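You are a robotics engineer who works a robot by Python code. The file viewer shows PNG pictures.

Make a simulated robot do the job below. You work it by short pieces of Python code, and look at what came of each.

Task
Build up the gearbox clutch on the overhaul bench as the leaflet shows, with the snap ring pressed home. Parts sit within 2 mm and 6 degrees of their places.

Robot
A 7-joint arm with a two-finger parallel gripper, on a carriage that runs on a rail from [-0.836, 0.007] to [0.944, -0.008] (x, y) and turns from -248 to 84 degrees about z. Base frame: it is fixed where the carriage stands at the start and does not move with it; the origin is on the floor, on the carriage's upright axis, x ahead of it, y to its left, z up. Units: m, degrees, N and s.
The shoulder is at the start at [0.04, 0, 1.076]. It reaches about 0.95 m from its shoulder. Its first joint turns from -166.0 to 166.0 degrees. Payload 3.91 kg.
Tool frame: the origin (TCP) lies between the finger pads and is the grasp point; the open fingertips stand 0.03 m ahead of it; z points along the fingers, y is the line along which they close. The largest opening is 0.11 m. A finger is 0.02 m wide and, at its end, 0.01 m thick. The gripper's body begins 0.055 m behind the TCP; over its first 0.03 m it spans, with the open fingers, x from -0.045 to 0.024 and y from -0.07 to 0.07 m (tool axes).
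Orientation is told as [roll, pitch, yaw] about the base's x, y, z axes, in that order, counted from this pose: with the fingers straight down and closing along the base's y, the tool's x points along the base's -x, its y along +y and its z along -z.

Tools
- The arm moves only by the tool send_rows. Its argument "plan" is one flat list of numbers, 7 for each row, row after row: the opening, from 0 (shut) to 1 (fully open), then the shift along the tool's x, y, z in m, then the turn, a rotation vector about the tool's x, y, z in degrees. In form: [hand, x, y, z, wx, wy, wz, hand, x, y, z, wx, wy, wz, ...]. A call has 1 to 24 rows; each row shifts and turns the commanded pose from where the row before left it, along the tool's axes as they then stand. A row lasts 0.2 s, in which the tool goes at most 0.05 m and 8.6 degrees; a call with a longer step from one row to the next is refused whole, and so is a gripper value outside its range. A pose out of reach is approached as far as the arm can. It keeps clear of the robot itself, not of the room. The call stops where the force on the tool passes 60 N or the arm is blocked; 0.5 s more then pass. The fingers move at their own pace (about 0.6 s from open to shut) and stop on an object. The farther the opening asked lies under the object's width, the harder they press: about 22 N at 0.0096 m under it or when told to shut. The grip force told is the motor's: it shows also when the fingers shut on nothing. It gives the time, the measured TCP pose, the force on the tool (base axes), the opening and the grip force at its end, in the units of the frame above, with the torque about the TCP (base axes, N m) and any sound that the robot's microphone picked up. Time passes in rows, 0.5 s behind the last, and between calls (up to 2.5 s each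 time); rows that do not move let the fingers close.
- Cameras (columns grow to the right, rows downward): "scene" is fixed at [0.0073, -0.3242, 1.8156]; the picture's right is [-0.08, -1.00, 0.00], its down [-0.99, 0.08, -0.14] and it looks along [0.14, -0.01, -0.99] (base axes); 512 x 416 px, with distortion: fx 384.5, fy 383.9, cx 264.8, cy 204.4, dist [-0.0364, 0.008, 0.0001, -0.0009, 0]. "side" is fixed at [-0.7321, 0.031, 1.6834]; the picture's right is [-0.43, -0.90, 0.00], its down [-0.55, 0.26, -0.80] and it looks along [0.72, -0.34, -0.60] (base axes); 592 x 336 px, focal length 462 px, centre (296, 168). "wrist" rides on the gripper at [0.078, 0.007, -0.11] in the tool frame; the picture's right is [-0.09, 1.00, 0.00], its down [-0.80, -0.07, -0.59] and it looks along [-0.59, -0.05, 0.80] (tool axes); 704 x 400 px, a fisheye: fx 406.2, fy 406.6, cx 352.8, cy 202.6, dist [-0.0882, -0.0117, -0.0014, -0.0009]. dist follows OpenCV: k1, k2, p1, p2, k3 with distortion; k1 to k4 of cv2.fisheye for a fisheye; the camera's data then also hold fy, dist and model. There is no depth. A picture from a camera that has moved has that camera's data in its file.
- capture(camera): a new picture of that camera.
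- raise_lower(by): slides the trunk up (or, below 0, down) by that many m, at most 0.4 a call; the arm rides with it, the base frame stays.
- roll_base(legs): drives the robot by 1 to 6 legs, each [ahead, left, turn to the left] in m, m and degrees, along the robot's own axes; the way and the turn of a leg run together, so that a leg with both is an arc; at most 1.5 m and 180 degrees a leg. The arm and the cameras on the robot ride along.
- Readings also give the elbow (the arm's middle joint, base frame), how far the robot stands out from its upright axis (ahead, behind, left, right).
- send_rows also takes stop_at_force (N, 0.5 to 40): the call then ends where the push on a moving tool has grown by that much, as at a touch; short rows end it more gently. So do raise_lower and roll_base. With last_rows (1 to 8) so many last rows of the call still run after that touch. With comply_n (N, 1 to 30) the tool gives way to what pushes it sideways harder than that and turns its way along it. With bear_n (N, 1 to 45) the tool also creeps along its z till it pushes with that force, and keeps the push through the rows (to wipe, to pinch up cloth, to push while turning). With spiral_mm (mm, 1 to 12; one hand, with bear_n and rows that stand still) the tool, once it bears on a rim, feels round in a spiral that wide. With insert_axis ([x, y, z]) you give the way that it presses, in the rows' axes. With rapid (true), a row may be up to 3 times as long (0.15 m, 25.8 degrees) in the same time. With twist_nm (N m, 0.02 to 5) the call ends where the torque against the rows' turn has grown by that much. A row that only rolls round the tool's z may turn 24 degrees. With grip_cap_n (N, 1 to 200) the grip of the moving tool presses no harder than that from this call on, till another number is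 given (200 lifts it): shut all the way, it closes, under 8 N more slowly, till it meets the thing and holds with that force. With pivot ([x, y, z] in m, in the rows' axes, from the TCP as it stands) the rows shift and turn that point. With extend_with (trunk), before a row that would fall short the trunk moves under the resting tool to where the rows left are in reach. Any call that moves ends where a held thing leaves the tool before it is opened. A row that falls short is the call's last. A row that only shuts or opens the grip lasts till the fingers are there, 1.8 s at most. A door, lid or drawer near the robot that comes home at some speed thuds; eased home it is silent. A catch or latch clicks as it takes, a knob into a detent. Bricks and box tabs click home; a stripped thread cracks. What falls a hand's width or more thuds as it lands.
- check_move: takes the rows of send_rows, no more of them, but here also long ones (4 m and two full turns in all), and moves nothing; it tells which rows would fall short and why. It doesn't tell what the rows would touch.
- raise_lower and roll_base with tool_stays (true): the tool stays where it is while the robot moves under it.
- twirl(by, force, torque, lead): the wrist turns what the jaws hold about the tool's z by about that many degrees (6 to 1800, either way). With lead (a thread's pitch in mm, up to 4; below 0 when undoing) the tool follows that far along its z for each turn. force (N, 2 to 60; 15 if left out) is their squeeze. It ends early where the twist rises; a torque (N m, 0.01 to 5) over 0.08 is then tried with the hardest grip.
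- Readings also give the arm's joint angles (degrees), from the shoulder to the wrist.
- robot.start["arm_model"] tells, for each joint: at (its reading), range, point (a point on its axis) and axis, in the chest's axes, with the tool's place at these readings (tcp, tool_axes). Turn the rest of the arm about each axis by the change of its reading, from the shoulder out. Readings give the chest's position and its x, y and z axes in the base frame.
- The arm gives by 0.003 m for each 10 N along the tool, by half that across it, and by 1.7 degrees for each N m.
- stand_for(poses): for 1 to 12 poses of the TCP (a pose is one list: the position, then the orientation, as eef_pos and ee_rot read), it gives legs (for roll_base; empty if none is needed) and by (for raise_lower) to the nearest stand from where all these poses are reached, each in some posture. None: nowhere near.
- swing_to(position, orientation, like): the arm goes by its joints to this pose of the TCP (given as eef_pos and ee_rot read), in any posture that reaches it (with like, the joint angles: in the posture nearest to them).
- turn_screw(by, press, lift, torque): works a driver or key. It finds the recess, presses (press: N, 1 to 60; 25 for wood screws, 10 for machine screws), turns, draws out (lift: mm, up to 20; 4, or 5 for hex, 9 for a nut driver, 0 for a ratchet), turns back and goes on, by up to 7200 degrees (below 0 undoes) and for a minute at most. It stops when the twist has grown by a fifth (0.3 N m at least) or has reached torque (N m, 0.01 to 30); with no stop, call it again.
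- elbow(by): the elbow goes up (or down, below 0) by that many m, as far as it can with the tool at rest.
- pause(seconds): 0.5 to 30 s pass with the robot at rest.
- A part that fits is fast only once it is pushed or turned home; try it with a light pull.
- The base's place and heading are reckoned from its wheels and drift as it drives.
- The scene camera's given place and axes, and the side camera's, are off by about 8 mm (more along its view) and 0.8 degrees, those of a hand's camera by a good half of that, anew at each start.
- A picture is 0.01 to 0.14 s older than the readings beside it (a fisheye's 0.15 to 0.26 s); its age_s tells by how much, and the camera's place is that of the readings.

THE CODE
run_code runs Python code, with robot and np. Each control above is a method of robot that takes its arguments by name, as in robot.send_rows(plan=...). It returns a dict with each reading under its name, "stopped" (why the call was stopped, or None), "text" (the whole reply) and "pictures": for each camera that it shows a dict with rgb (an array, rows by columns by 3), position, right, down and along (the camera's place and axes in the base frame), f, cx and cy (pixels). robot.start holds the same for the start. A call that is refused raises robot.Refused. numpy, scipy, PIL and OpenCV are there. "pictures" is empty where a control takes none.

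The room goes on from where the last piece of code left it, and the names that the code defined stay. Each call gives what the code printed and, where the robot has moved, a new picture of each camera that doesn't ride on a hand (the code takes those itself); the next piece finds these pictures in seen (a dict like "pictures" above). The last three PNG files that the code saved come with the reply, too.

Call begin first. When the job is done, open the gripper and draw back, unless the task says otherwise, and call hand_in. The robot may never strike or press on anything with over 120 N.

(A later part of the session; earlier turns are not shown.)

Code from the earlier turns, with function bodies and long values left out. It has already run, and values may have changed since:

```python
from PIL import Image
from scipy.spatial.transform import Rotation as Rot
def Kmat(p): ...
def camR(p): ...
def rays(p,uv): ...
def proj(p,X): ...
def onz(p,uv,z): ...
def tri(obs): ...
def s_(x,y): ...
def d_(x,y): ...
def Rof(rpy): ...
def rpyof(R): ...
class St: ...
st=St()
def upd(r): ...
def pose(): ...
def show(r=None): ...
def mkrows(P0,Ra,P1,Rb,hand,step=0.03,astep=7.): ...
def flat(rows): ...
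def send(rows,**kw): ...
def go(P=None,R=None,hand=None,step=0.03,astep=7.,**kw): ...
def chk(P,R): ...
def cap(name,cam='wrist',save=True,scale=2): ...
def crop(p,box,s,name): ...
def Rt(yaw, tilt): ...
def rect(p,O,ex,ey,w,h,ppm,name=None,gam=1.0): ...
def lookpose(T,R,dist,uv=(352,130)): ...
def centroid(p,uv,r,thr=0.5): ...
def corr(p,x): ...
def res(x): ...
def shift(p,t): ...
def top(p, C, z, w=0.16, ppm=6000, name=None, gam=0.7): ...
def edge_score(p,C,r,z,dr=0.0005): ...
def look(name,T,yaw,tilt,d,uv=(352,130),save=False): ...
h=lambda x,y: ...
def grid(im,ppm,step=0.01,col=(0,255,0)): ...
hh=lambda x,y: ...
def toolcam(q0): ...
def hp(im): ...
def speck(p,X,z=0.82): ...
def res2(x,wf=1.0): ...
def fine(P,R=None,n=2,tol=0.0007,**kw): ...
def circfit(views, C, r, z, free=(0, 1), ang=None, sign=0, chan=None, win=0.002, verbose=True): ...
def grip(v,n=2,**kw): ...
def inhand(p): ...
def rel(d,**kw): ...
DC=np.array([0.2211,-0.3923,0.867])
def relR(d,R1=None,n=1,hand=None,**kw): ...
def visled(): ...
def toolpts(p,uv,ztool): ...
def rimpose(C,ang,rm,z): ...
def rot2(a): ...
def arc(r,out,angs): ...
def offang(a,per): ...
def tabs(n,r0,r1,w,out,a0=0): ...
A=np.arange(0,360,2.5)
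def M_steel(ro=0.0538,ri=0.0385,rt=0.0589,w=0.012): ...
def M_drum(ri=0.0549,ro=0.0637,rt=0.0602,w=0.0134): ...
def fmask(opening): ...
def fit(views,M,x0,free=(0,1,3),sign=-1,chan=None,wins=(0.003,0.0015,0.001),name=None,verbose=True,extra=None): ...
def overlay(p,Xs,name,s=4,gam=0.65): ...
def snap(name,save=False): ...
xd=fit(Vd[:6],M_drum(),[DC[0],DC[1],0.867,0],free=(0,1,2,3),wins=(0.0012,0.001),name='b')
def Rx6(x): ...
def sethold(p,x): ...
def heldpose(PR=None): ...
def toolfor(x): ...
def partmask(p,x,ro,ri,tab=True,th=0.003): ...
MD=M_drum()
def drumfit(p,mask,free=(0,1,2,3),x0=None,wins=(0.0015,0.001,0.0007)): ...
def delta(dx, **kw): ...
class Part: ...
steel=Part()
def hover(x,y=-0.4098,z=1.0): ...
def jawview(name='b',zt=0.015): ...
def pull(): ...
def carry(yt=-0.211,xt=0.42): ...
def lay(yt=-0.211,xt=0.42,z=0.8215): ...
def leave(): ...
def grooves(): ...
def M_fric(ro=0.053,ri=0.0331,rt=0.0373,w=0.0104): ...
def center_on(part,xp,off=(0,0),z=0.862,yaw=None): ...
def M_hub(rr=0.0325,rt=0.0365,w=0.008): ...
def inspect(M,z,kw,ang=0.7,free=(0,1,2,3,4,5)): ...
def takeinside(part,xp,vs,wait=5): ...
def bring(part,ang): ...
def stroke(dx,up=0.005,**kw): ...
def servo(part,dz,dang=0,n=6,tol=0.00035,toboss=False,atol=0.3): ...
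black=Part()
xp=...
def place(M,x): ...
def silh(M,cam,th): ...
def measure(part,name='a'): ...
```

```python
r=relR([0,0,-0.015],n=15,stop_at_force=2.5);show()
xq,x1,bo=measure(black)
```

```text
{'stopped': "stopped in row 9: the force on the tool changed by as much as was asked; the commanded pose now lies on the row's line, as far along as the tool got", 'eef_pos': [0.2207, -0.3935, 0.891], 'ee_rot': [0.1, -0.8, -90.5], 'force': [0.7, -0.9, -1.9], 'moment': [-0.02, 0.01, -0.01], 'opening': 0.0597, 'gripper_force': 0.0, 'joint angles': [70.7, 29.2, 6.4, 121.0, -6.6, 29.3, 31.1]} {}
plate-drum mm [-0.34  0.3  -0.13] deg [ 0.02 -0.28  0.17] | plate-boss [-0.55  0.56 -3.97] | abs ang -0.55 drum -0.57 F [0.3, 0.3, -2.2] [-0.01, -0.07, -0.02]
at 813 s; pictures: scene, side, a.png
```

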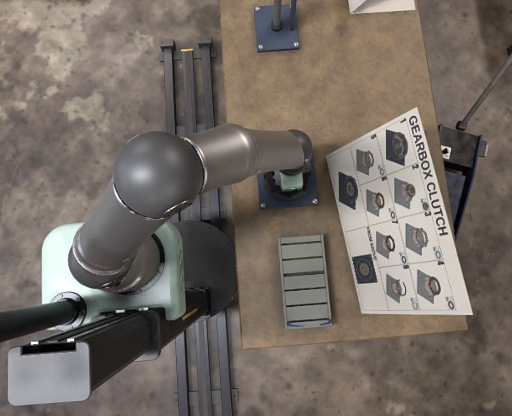

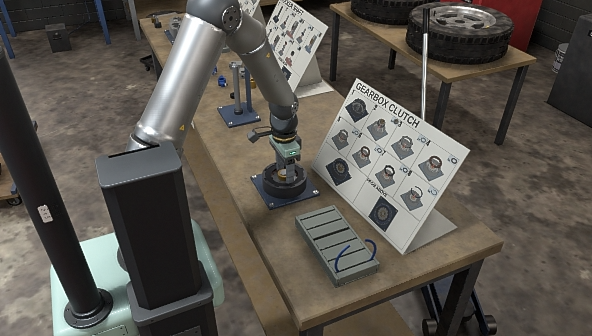

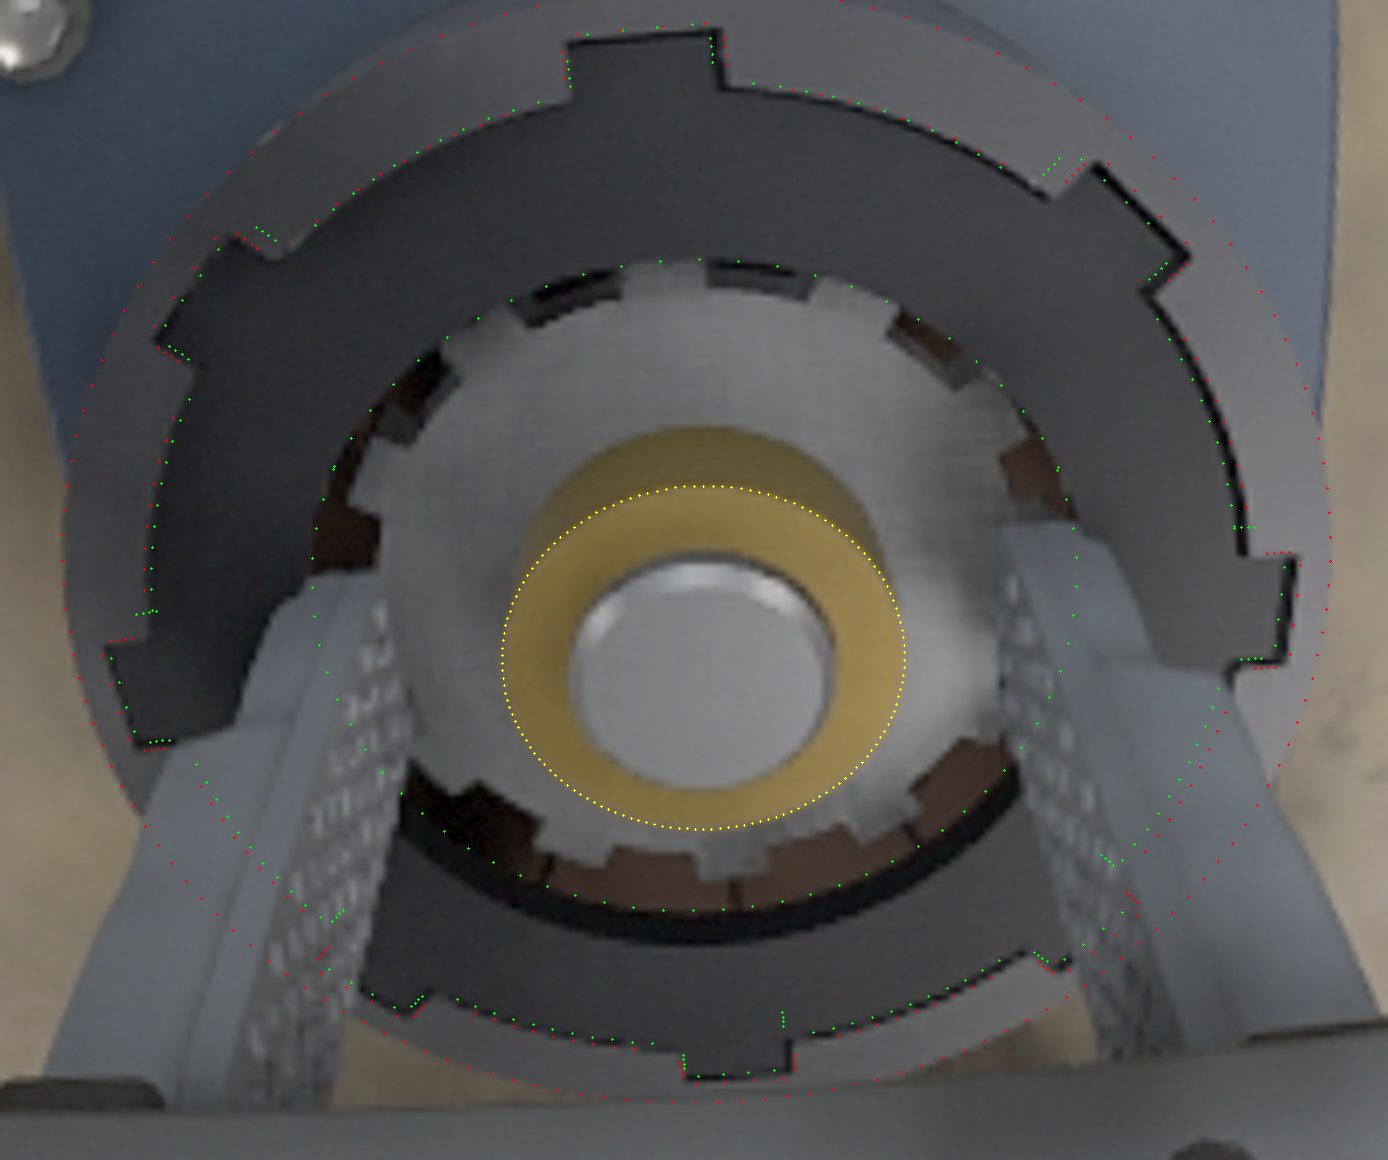

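```python
r=relR([0.0003,-0.0002,-0.007],n=7,stop_at_force=4);show()
xq,x1,bo=measure(black,'c')
if (xq-x1)[2]<-0.002:
    grip(0.56,2);grip(0.45,3);show()
    p=snap('r');crop(p,(190,0,530,280),4,'b')
    relR([0,0,0.03],n=6,stop_at_force=4)
    xs,vs=inspect(arc(0.0385,-1,A),0.859,dict(sign=1),ang=-0.6,free=(0,1,2))
```

```text
{'stopped': "stopped in row 7: the force on the tool changed by as much as was asked; the commanded pose now lies on the row's line, as far along as the tool got", 'eef_pos': [0.2206, -0.3938, 0.8874], 'ee_rot': [0.1, -0.7, -90.5], 'force': [0.2, 0.2, 0.6], 'moment': [0.03, 0.08, -0.03], 'opening': 0.0597, 'gripper_force': 0.0, 'joint angles': [70.4, 29.5, 6.1, 121.1, -6.7, 29.0, 31.3]} {}
plate-drum mm [-0.22  0.99 -3.03] deg [ 0.02 -0.3   0.28] | plate-boss [-0.42  1.27 -6.83] | abs ang -0.64 drum -0.66 F [0.5, 0.1, -0.2] [0.03, 0.05, -0.02]
{'stopped': None, 'eef_pos': [0.2206, -0.3939, 0.8873], 'ee_rot': [0.0, -0.7, -90.7], 'force': [0.0, -0.1, 0.5], 'moment': [-0.01, -0.02, -0.02], 'opening': 0.049, 'gripper_force': 0.1, 'joint angles': [70.3, 29.6, 6.0, 121.0, -6.7, 29.1, 31.4]} {}
a1 [ 0.2243 -0.3925  0.9771]
a2 [ 0.2453 -0.3568  0.9684]
a3 [ 0.1848 -0.3826  0.9705]
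fit [ 0.2211 -0.3926  0.853  -0.6     0.      0.    ] mad px 0.51 238
rel drum mm [ -0.07  -0.15 -13.36] [0.08 0.   0.  ]
at 834 s; pictures: scene, side, c.png, b.png, a.png
```

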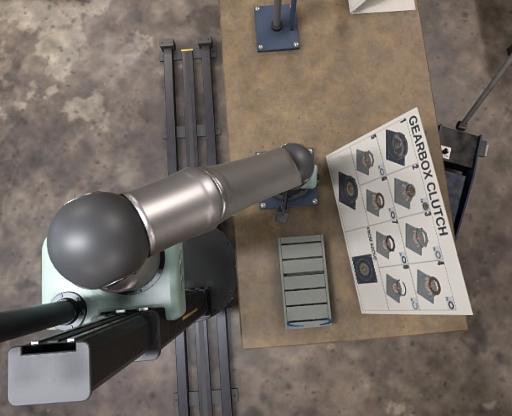

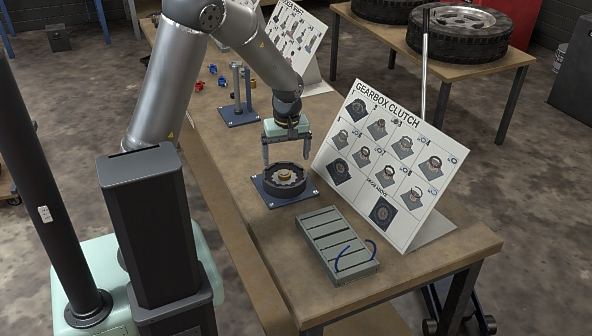

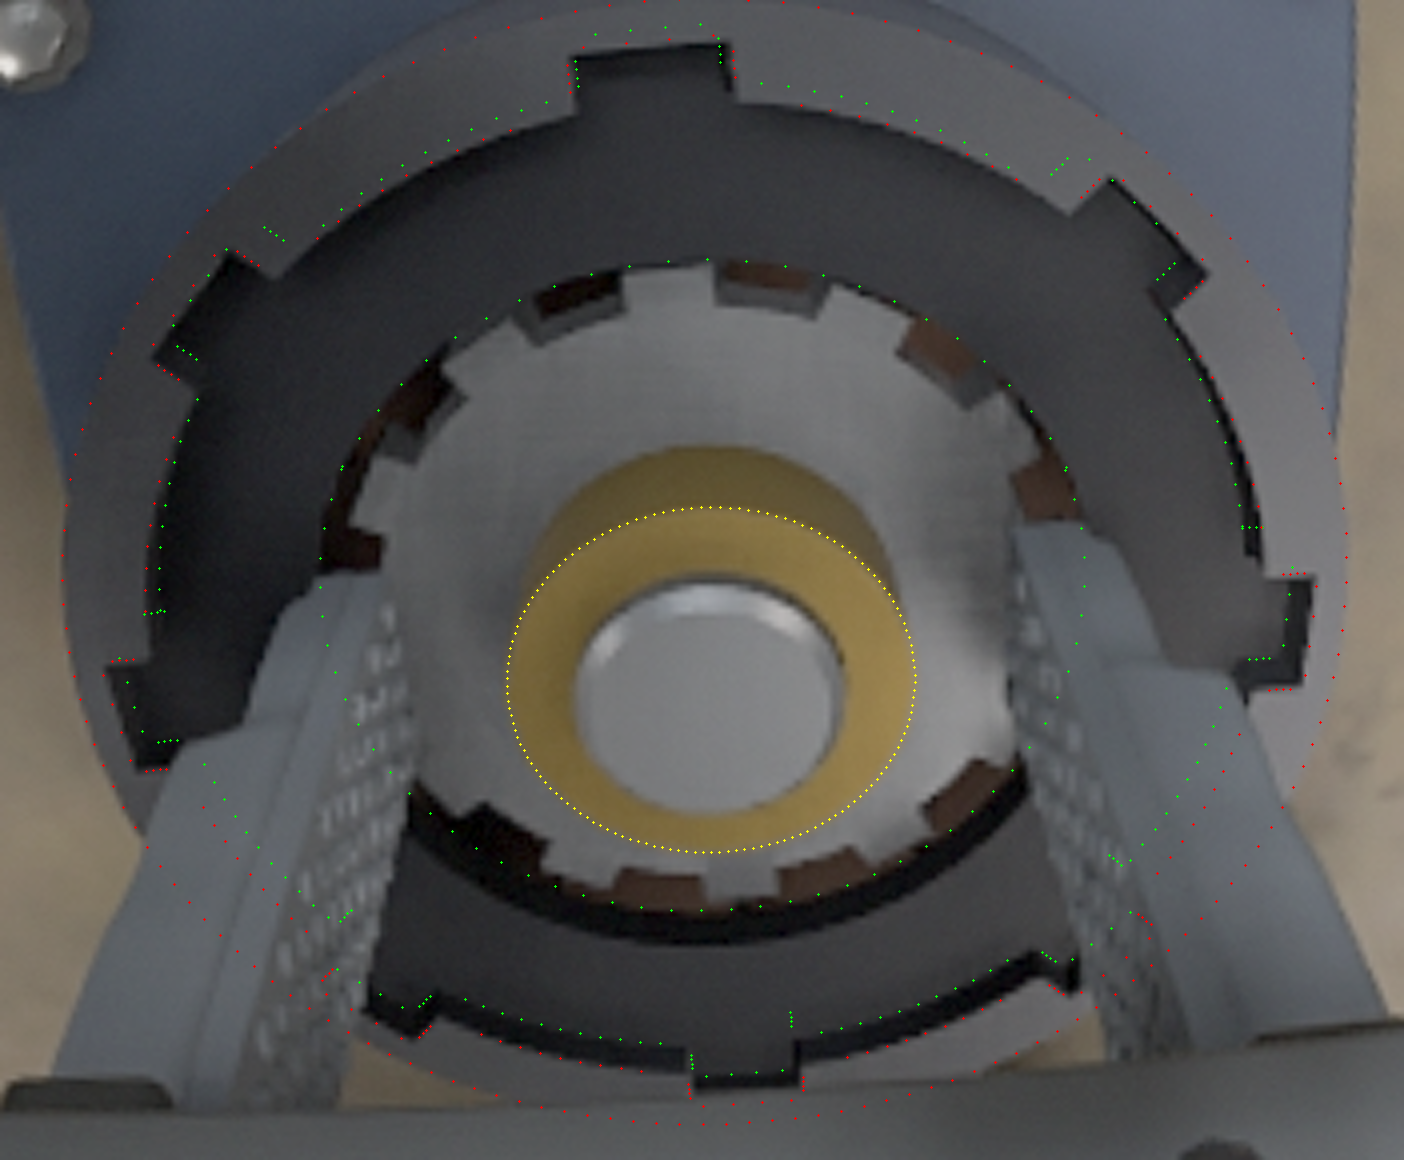

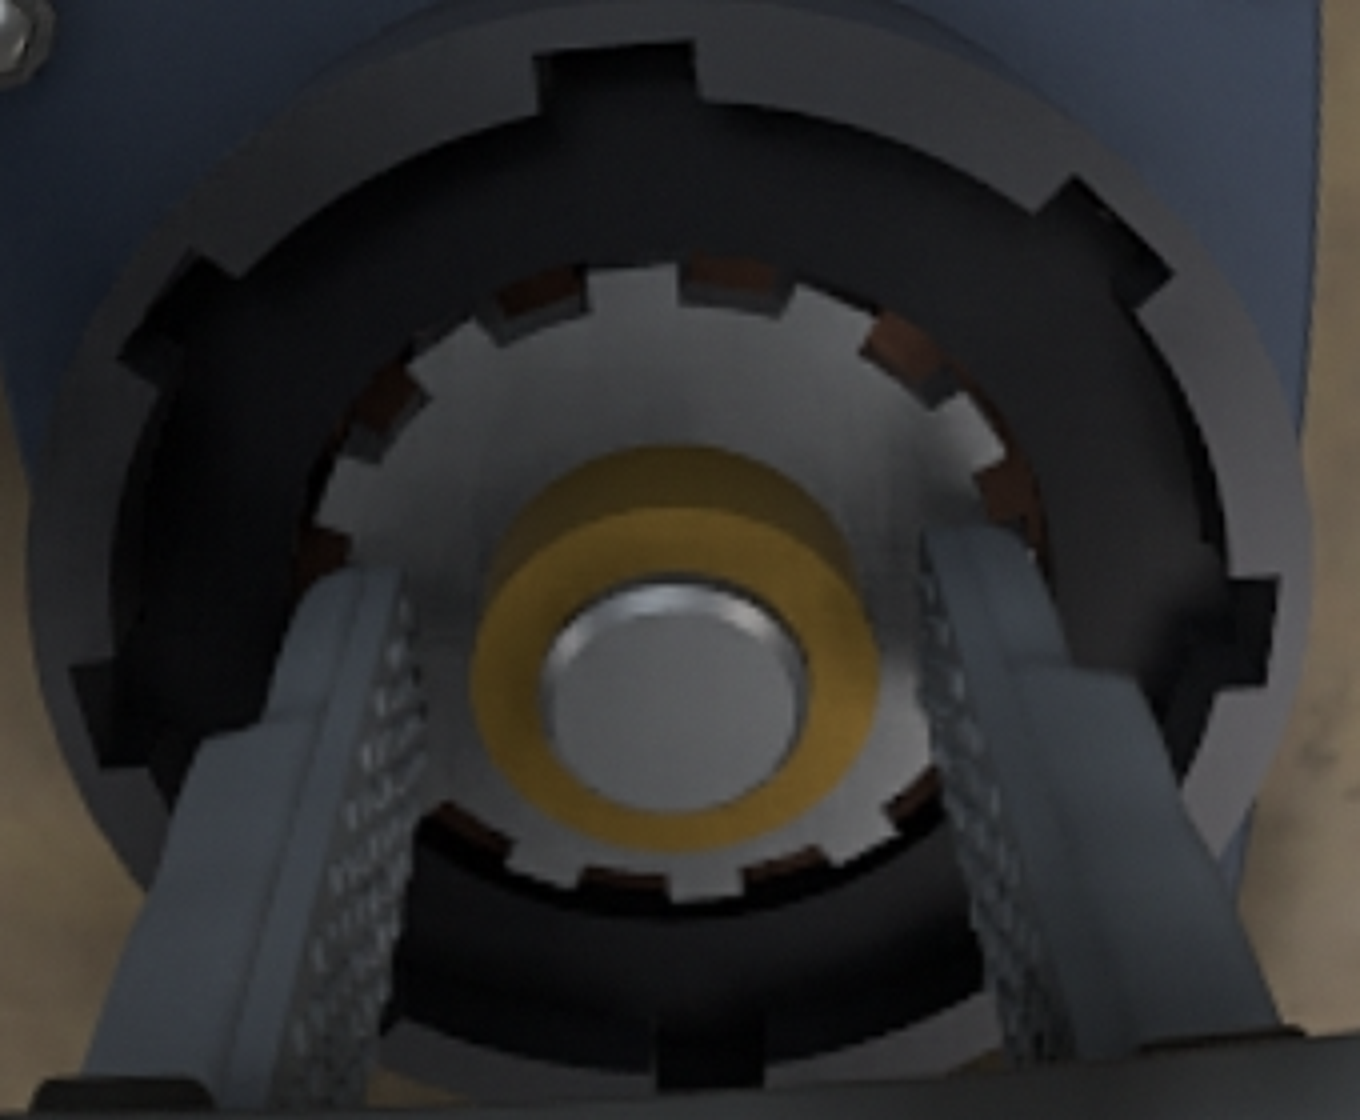

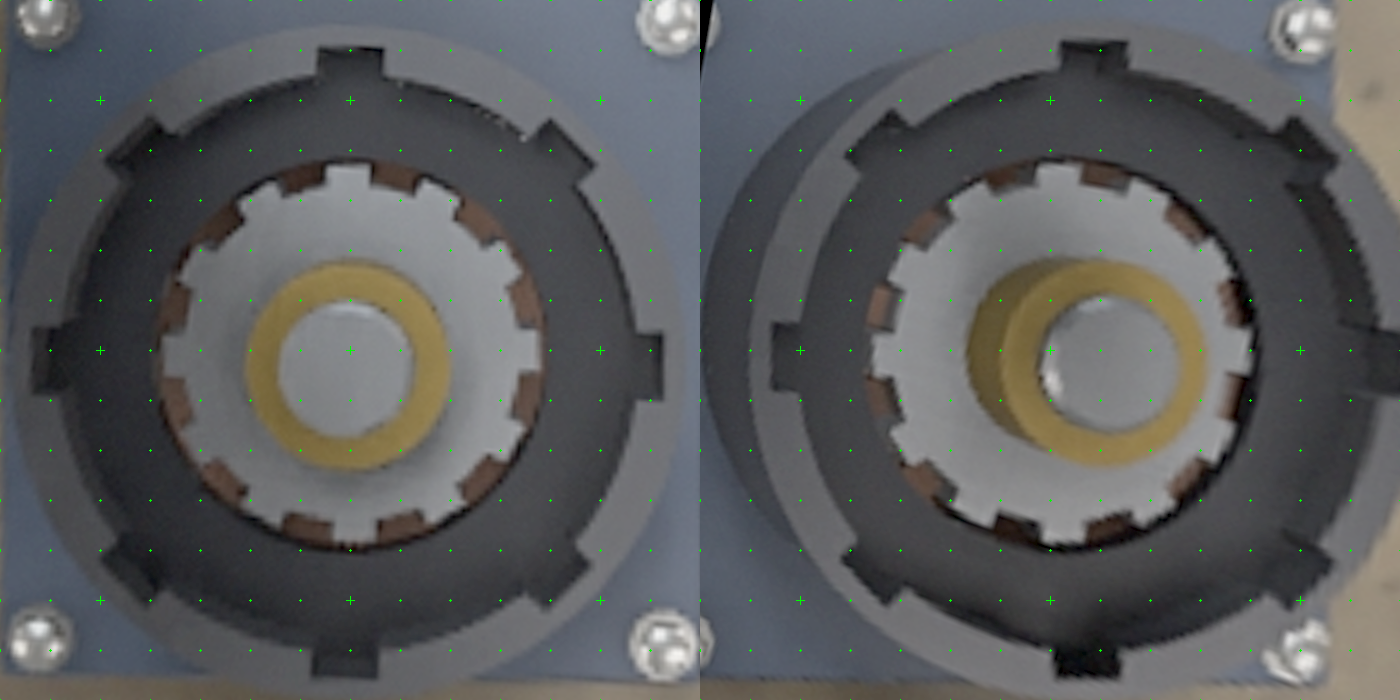

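```python
def loc(name='t'):
    p=snap(name)
    bo=fit([p],arc(0.019,1,np.arange(0,360,4)[np.abs(offang(np.arange(0,360,4)-(rpyof(p['tcp'][1])[2]+180),360))>40]),[DC[0],DC[1],0.8705],free=(0,1,2),chan=[1,0,-1],wins=(0.003,0.0015,0.001),verbose=False)
    x0=xd.copy();x0[:2]=bo[:2];x0[2]=bo[2]-0.0037
    x1=fit([p],np.vstack([MD,arc(0.0637,1,A)]),x0,free=(0,1,2,3),wins=(0.001,0.0007),sign=0,verbose=False)
    P,R=p['tcp'];tip=P+0.03*R[:,2]
    print('tip-drum mm',np.round((tip-x1[:3])*1000,2),'tip-boss',np.round((tip-bo[:3])*1000,2),'rpy',np.round(rpyof(R),1),'F',st.r['force'],st.r['moment'],'z',st.r['eef_pos'][2])
    return tip-x1[:3],p,x1
go([DC[0],DC[1],0.94],Rt(-90.6,0),hand=0.70)
fine(np.array([DC[0],DC[1],0.905]),Rt(-90.6,0),step=0.008,stop_at_force=4)
e,p,x1=loc()
r=relR([-e[0],-e[1],-0.003],n=2,stop_at_force=3)
r=relR([0,0,-0.016],n=16,stop_at_force=4);show()
e,p,x1=loc();crop(p,(170,0,550,280),3,'b')
relR([0,0,0.05],n=4)
hover(-0.1445,y=-0.376,z=0.985)
```

```text
tip-drum mm [0.23 1.59 7.84] tip-boss [0.02 1.52 3.79] rpy [  0.    0.1 -90.6] F [-0.2, 0.0, -0.1] [0.03, 0.01, 0.02] z 0.9039
{'stopped': "stopped in row 16: the force on the tool changed by as much as was asked; the commanded pose now lies on the row's line, as far along as the tool got", 'eef_pos': [0.2201, -0.3926, 0.8899], 'ee_rot': [0.0, 0.1, -90.6], 'force': [-1.0, -0.8, 0.8], 'moment': [0.01, 0.0, -0.01], 'opening': 0.077, 'gripper_force': 0.1, 'joint angles': [68.7, 29.6, 4.1, 120.6, -4.0, 30.1, 28.9]} {}
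tip-drum mm [-0.21  0.85 -7.9 ] tip-boss [ -0.35   0.91 -11.81] rpy [  0.    0.1 -90.6] F [0.1, 0.0, -0.2] [0.05, 0.01, -0.02] z 0.89
{'stopped': None, 'eef_pos': [-0.1463, -0.3771, 0.9837], 'ee_rot': [0.2, 0.1, -90.5], 'force': [0.4, 0.4, -0.6], 'moment': [0.02, 0.0, -0.01], 'opening': 0.0175, 'gripper_force': 0.1, 'joint angles': [104.8, 17.4, -13.2, 120.3, 6.0, 43.1, -31.3]} {}
[-0.1465 -0.3763  0.9841]
at 853 s; pictures: scene, side, b.png, a.png
```

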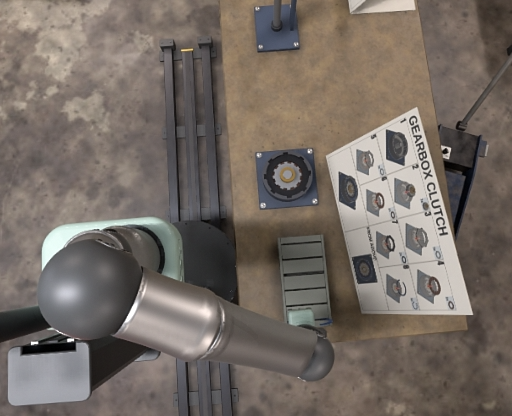

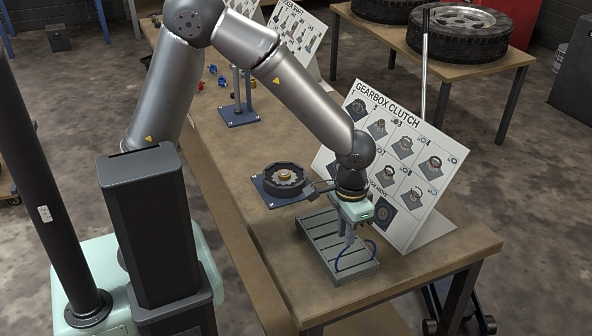

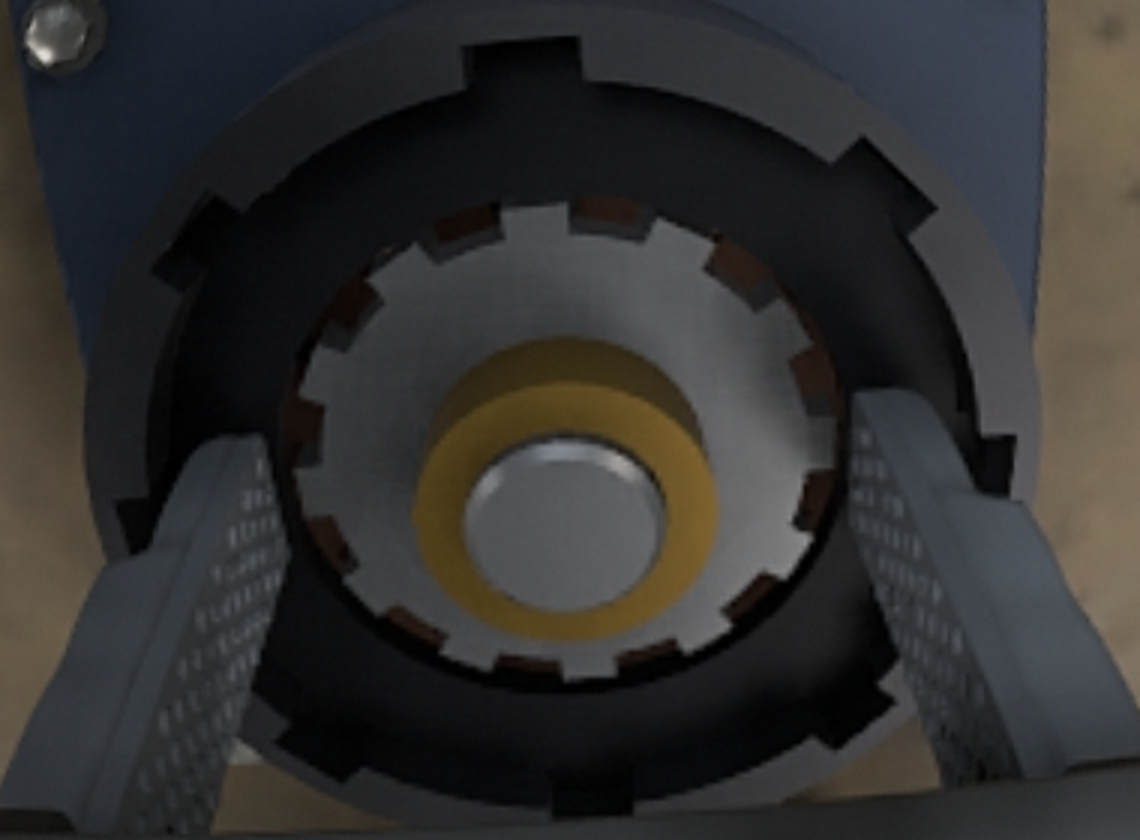

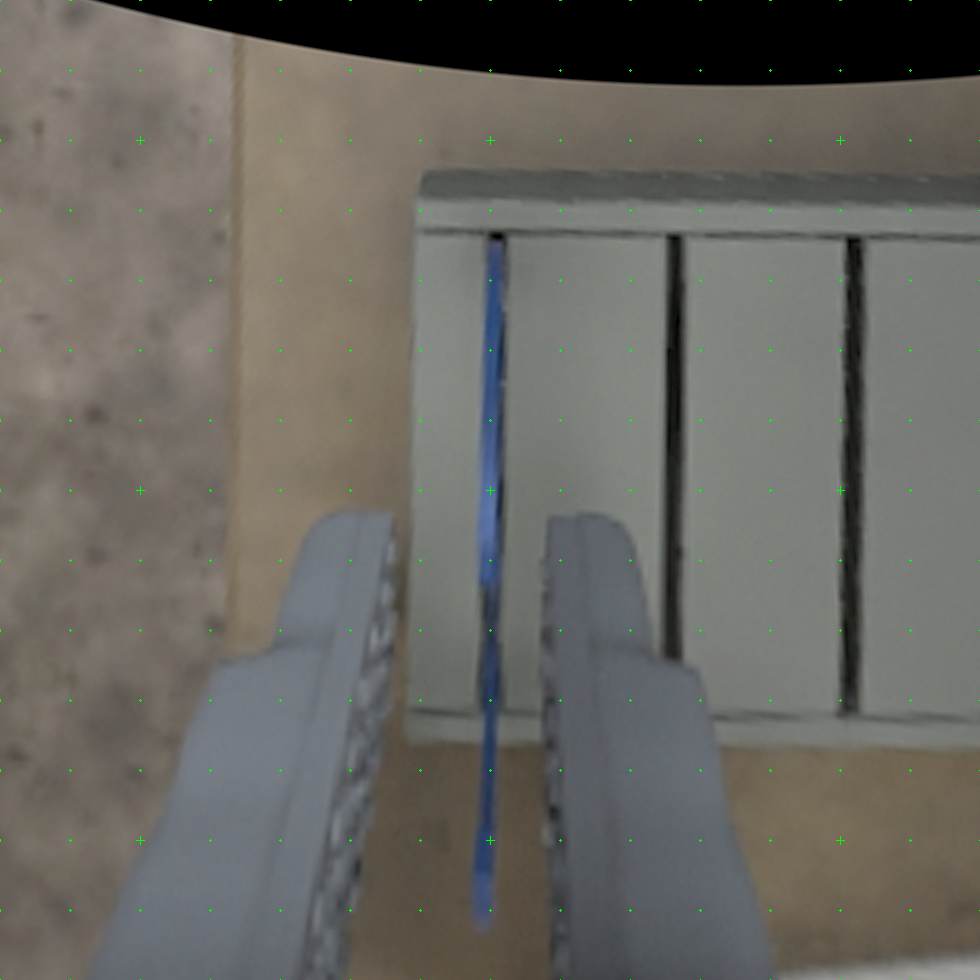

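```python
r=relR([0.002,-0.0005,-0.046],n=9,stop_at_force=3)
jawview()
```

```text
{'stopped': None, 'eef_pos': [-0.1445, -0.3782, 0.9387], 'ee_rot': [0.2, 0.1, -90.5], 'force': [0.4, 0.0, 0.2], 'moment': [-0.01, -0.01, -0.03], 'opening': 0.0175, 'gripper_force': 0.0, 'joint angles': [105.4, 22.5, -12.4, 121.9, 8.2, 36.4, -33.1]} {}
at 856 s; pictures: scene, side, b.png
```

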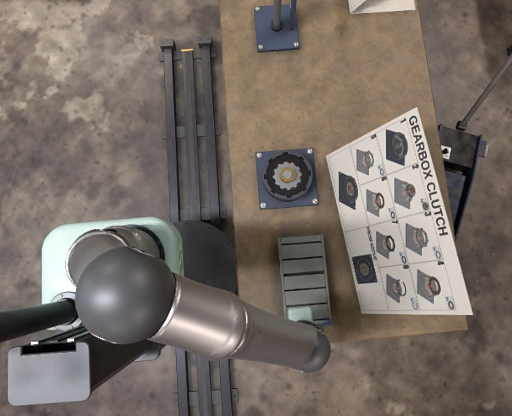

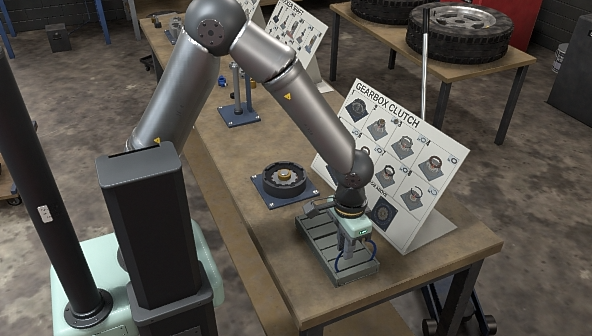

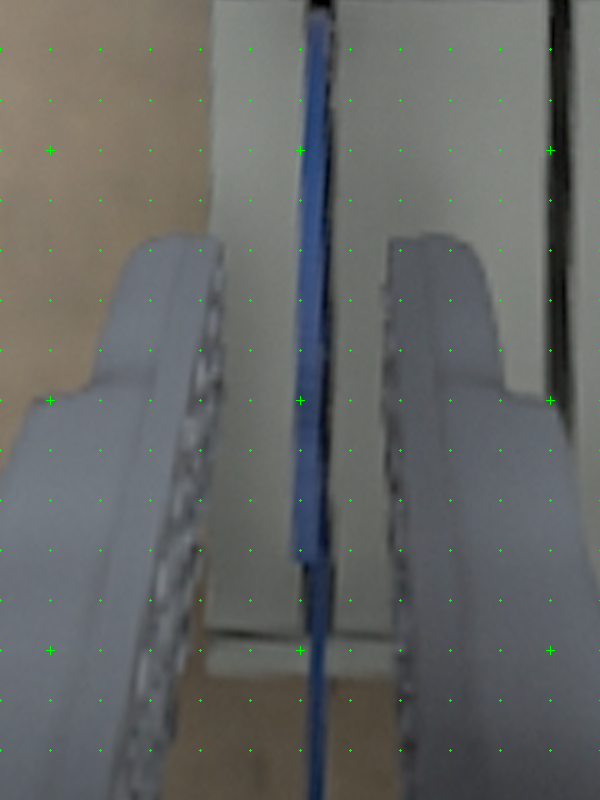

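```python
relR([0.0004,0.001,0])
if pull() and carry(xt=0.39):
    snap('s4',True)
```

```text
{'stopped': None, 'eef_pos': [-0.1434, -0.3764, 0.9374], 'ee_rot': [0.3, -0.1, -90.5], 'force': [-0.2, -0.5, 0.2], 'moment': [0.0, 0.01, 0.01], 'opening': 0.002, 'gripper_force': 22.5, 'joint angles': [105.5, 22.5, -12.4, 122.1, 8.3, 36.2, -33.2]} {}
{'stopped': None, 'eef_pos': [-0.1416, -0.3748, 0.9782], 'ee_rot': [0.3, -0.1, -90.5], 'force': [-0.5, -0.6, -0.4], 'moment': [0.0, -0.01, 0.04], 'opening': 0.002, 'gripper_force': 21.5, 'joint angles': [104.1, 17.9, -13.8, 120.8, 6.5, 42.0, -31.6]} {}
{'stopped': None, 'eef_pos': [-0.143, -0.3738, 1.1028], 'ee_rot': [0.3, -0.1, -90.5], 'force': [-0.5, -0.8, -0.9], 'moment': [0.01, 0.03, -0.01], 'opening': 0.002, 'gripper_force': 21.6, 'joint angles': [101.2, 7.2, -16.3, 111.7, 2.5, 61.4, -28.0]} {}
{'stopped': None, 'eef_pos': [0.3911, -0.2113, 0.8493], 'ee_rot': [-89.0, 0.1, 0.2], 'force': [0.0, -0.8, -0.3], 'moment': [0.04, 0.02, -0.02], 'opening': 0.002, 'gripper_force': 22.0, 'joint angles': [8.4, 63.3, 7.2, 124.0, -94.7, 95.9, 96.5]} {}
at 879 s; pictures: scene, side, s4.png
```

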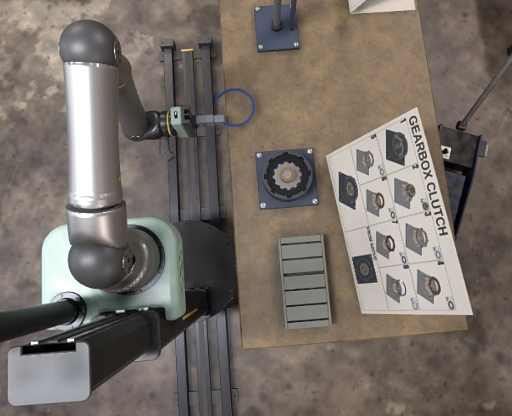

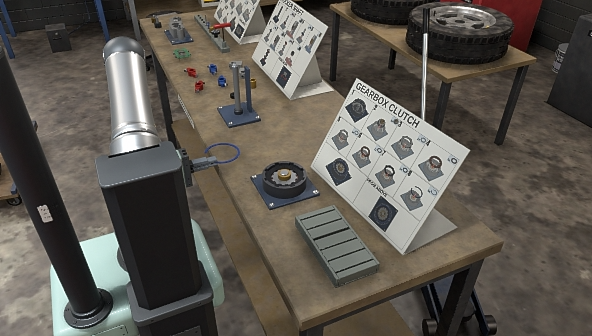

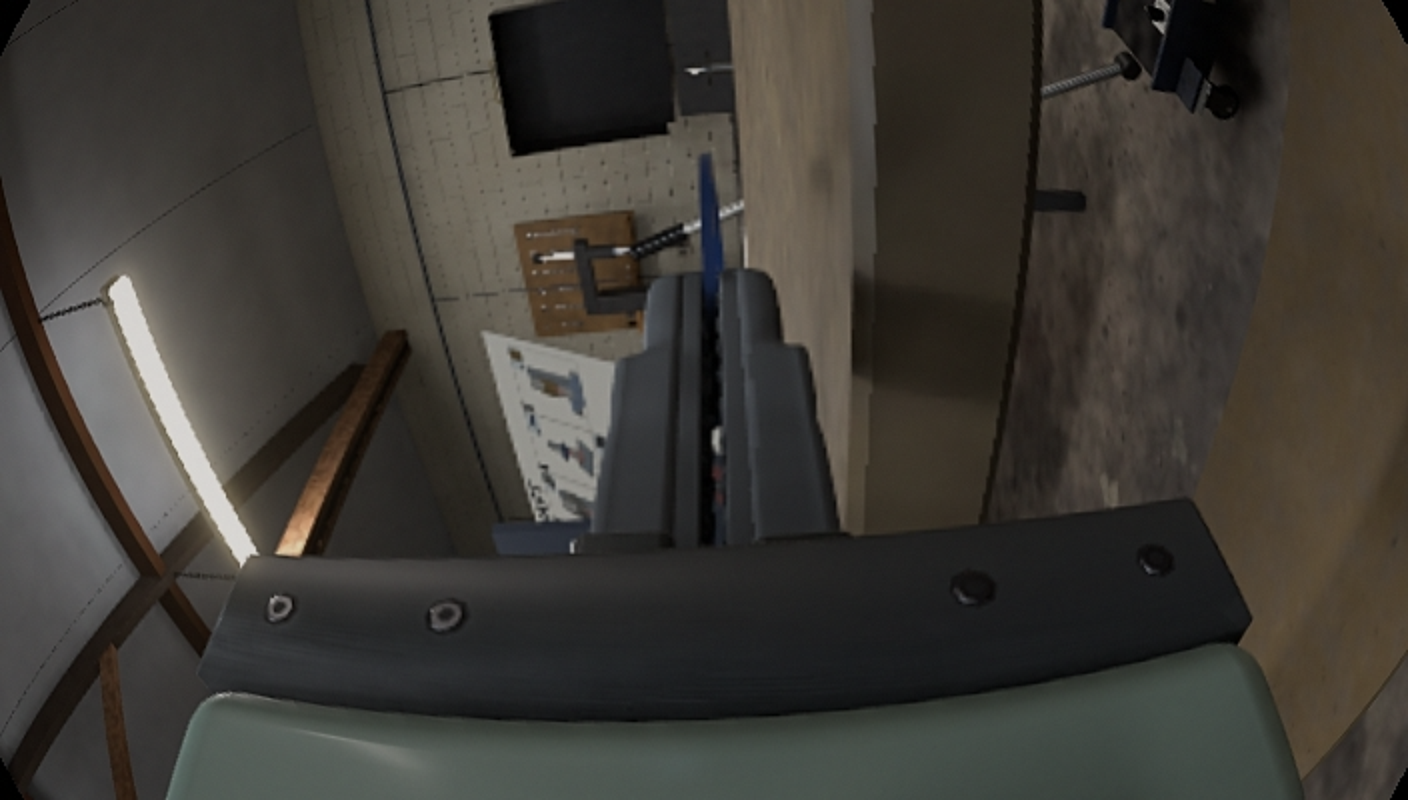

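```python
if lay(xt=0.39,yt=-0.212):
    leave()
    PC=np.array([0.422,-0.271,0.823])
    go(hand=0.60)
    a=look('p1',PC,-90,-10,0.23,uv=(352,105),save=True);show()
    Image.fromarray(grid(top(a,PC,0.823,0.13,8000),8000)).save('a.png')
```

```text
{'stopped': None, 'eef_pos': [0.39, -0.2117, 0.8305], 'ee_rot': [-89.5, -0.1, -0.4], 'force': [0.5, 0.2, -0.5], 'moment': [0.02, 0.05, 0.03], 'opening': 0.002, 'gripper_force': 21.6, 'joint angles': [8.8, 66.6, 7.5, 121.6, -94.5, 96.9, 97.4]} {}
{'stopped': None, 'eef_pos': [0.3886, -0.2119, 0.821], 'ee_rot': [-89.4, 0.0, -0.5], 'force': [0.1, -0.1, 1.3], 'moment': [-0.09, 0.03, -0.01], 'opening': 0.002, 'gripper_force': 22.2, 'joint angles': [8.6, 68.0, 7.3, 120.8, -94.5, 96.7, 98.1]} {}
{'stopped': None, 'eef_pos': [0.4178, -0.2909, 0.9828], 'ee_rot': [-0.1, -0.3, -0.1], 'force': [-0.1, 1.0, -0.5], 'moment': [0.0, -0.01, -0.01], 'opening': 0.0189, 'gripper_force': 0.0, 'joint angles': [65.0, 27.7, 34.2, 109.4, -20.1, 48.6, -20.3]} {}
p1 [ 0.4237 -0.2782  0.9267]
{'stopped': None, 'eef_pos': [0.4228, -0.2799, 0.9258], 'ee_rot': [-0.4, 9.7, -90.0], 'force': [-0.6, 0.6, 0.2], 'moment': [-0.01, 0.01, 0.02], 'opening': 0.0657, 'gripper_force': 0.1, 'joint angles': [51.6, 33.0, 15.6, 107.4, -1.4, 47.0, 53.1]} {}
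at 895 s; pictures: scene, side, p1.png, a.png
```

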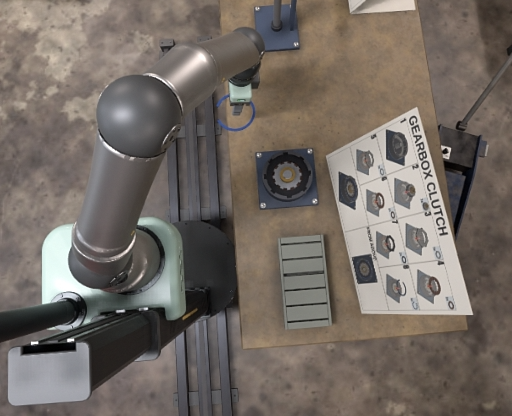

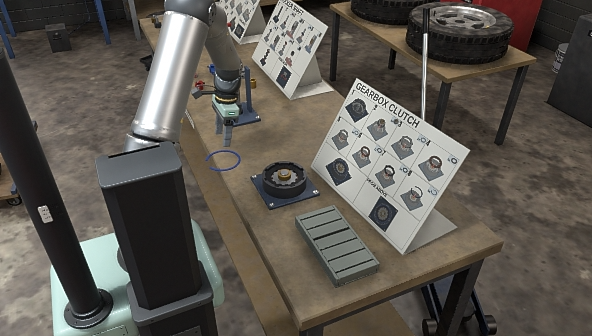

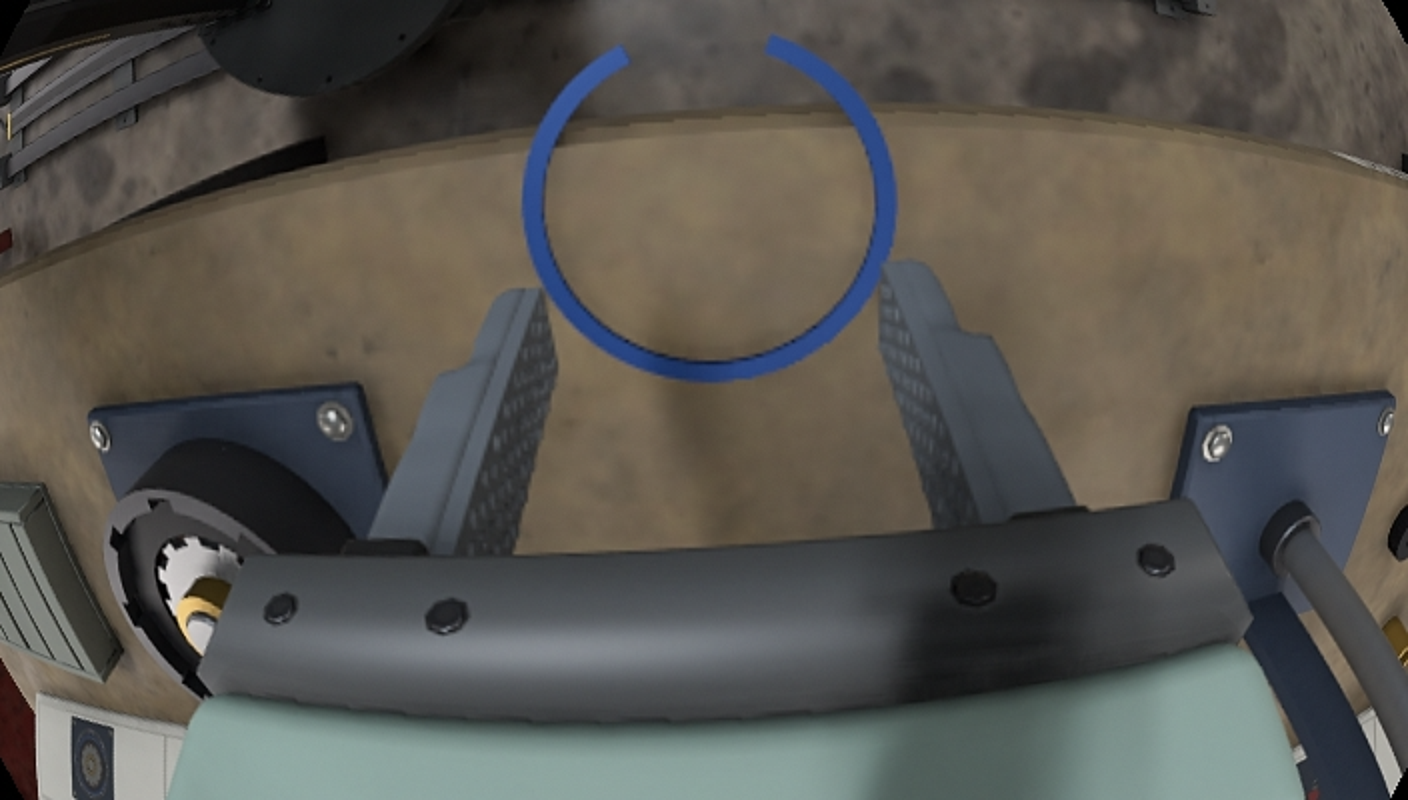

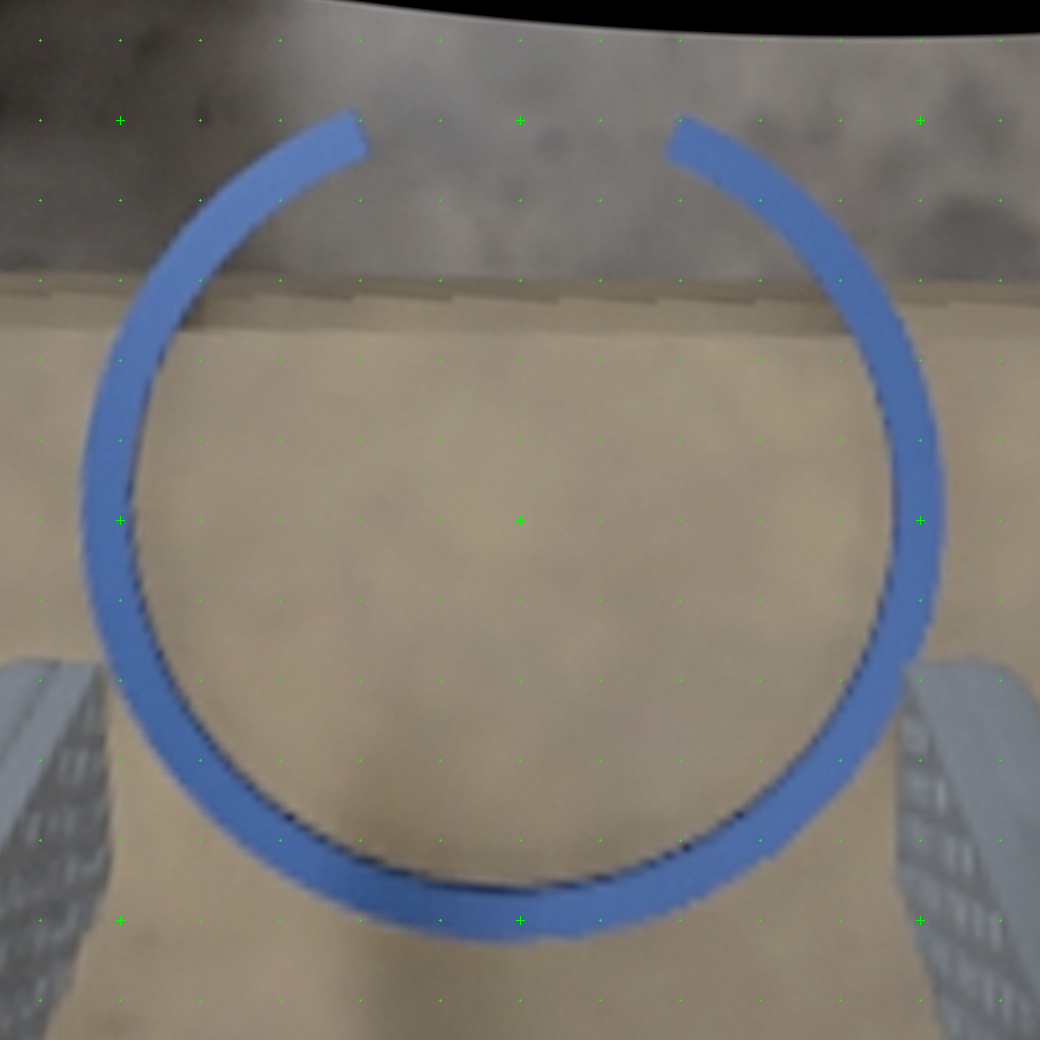

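```python
def M_ring(ro=0.054,ri=0.048,g=22.5):
    an=A[np.abs(offang(A-90,360))>g+2];L=[]
    for s in (-1,1):
        t=np.radians(90+s*g);u=np.array([np.cos(t),np.sin(t)]);n=s*np.array([u[1],-u[0]])
        for rr in np.linspace(ri+0.001,ro-0.001,8): L.append([*(rr*u),*n])
    return np.vstack([arc(ro,1,an),arc(ri,-1,an),L])
ring=Part();ring.M=silh(M_ring(),[0.0065,0.079],0.0015);ring.ro=0.054;ring.ri=0.048;ring.tab=False;ring.th=0.003;ring.kw=dict(chan=[-1,0,1])
xp=fit([a],M_ring(),[0.4211,-0.2698,0.823,-0.7],**ring.kw)
xq=takeinside(ring,xp,(0.64,0.68,0.72,0.80),wait=4)
```

```text
fit [ 0.421  -0.2696  0.823  -0.7434  0.      0.    ] mad px 0.29 251
fit [ 0.4203 -0.2697  0.823  -0.7789  0.      0.    ] mad px 0.22 188
err [ 0.0005 -0.0014] [  0.0222   0.3229 -90.8553] [ 0.4197 -0.2685  0.8618]
fit [ 0.4204 -0.2701  0.823  -0.7041  0.      0.    ] mad px 0.17 192
err [-0.0001 -0.0002] [ -0.0267  -0.2315 -90.787 ] [ 0.4206 -0.2698  0.8619]
{'stopped': "stopped in row 13: the force on the tool changed by as much as was asked; the commanded pose now lies on the row's line, as far along as the tool got", 'eef_pos': [0.4207, -0.2697, 0.8499], 'ee_rot': [0.0, -0.2, -90.8], 'force': [0.4, -0.4, 0.7], 'moment': [0.05, 0.01, -0.01], 'opening': 0.0657, 'gripper_force': 0.0, 'joint angles': [40.9, 37.7, 7.0, 114.0, -9.3, 28.7, 63.5]} {}
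0.0704 0.0706 [0.3, -0.3, 0.3]
0.0748 0.0741 [0.4, 0.2, -0.5]
0.0792 0.0751 [0.3, -0.1, 0.1]
0.088 0.0763 [-1.0, 0.6, -0.2]
917.1 [-0.0001 -0.0001  0.0274] [ 0.4213 -0.2701  0.8301 -0.6981  0.396  -0.1556] 0.0763 [0.3, -0.6, -0.6]
923.7 [-0.0001 -0.0001  0.0275] [ 0.4213 -0.2701  0.8302 -0.7069  0.392  -0.1239] 0.0763 [-0.7, 0.0, -0.7]
at 925 s; pictures: scene, side, a.png
```

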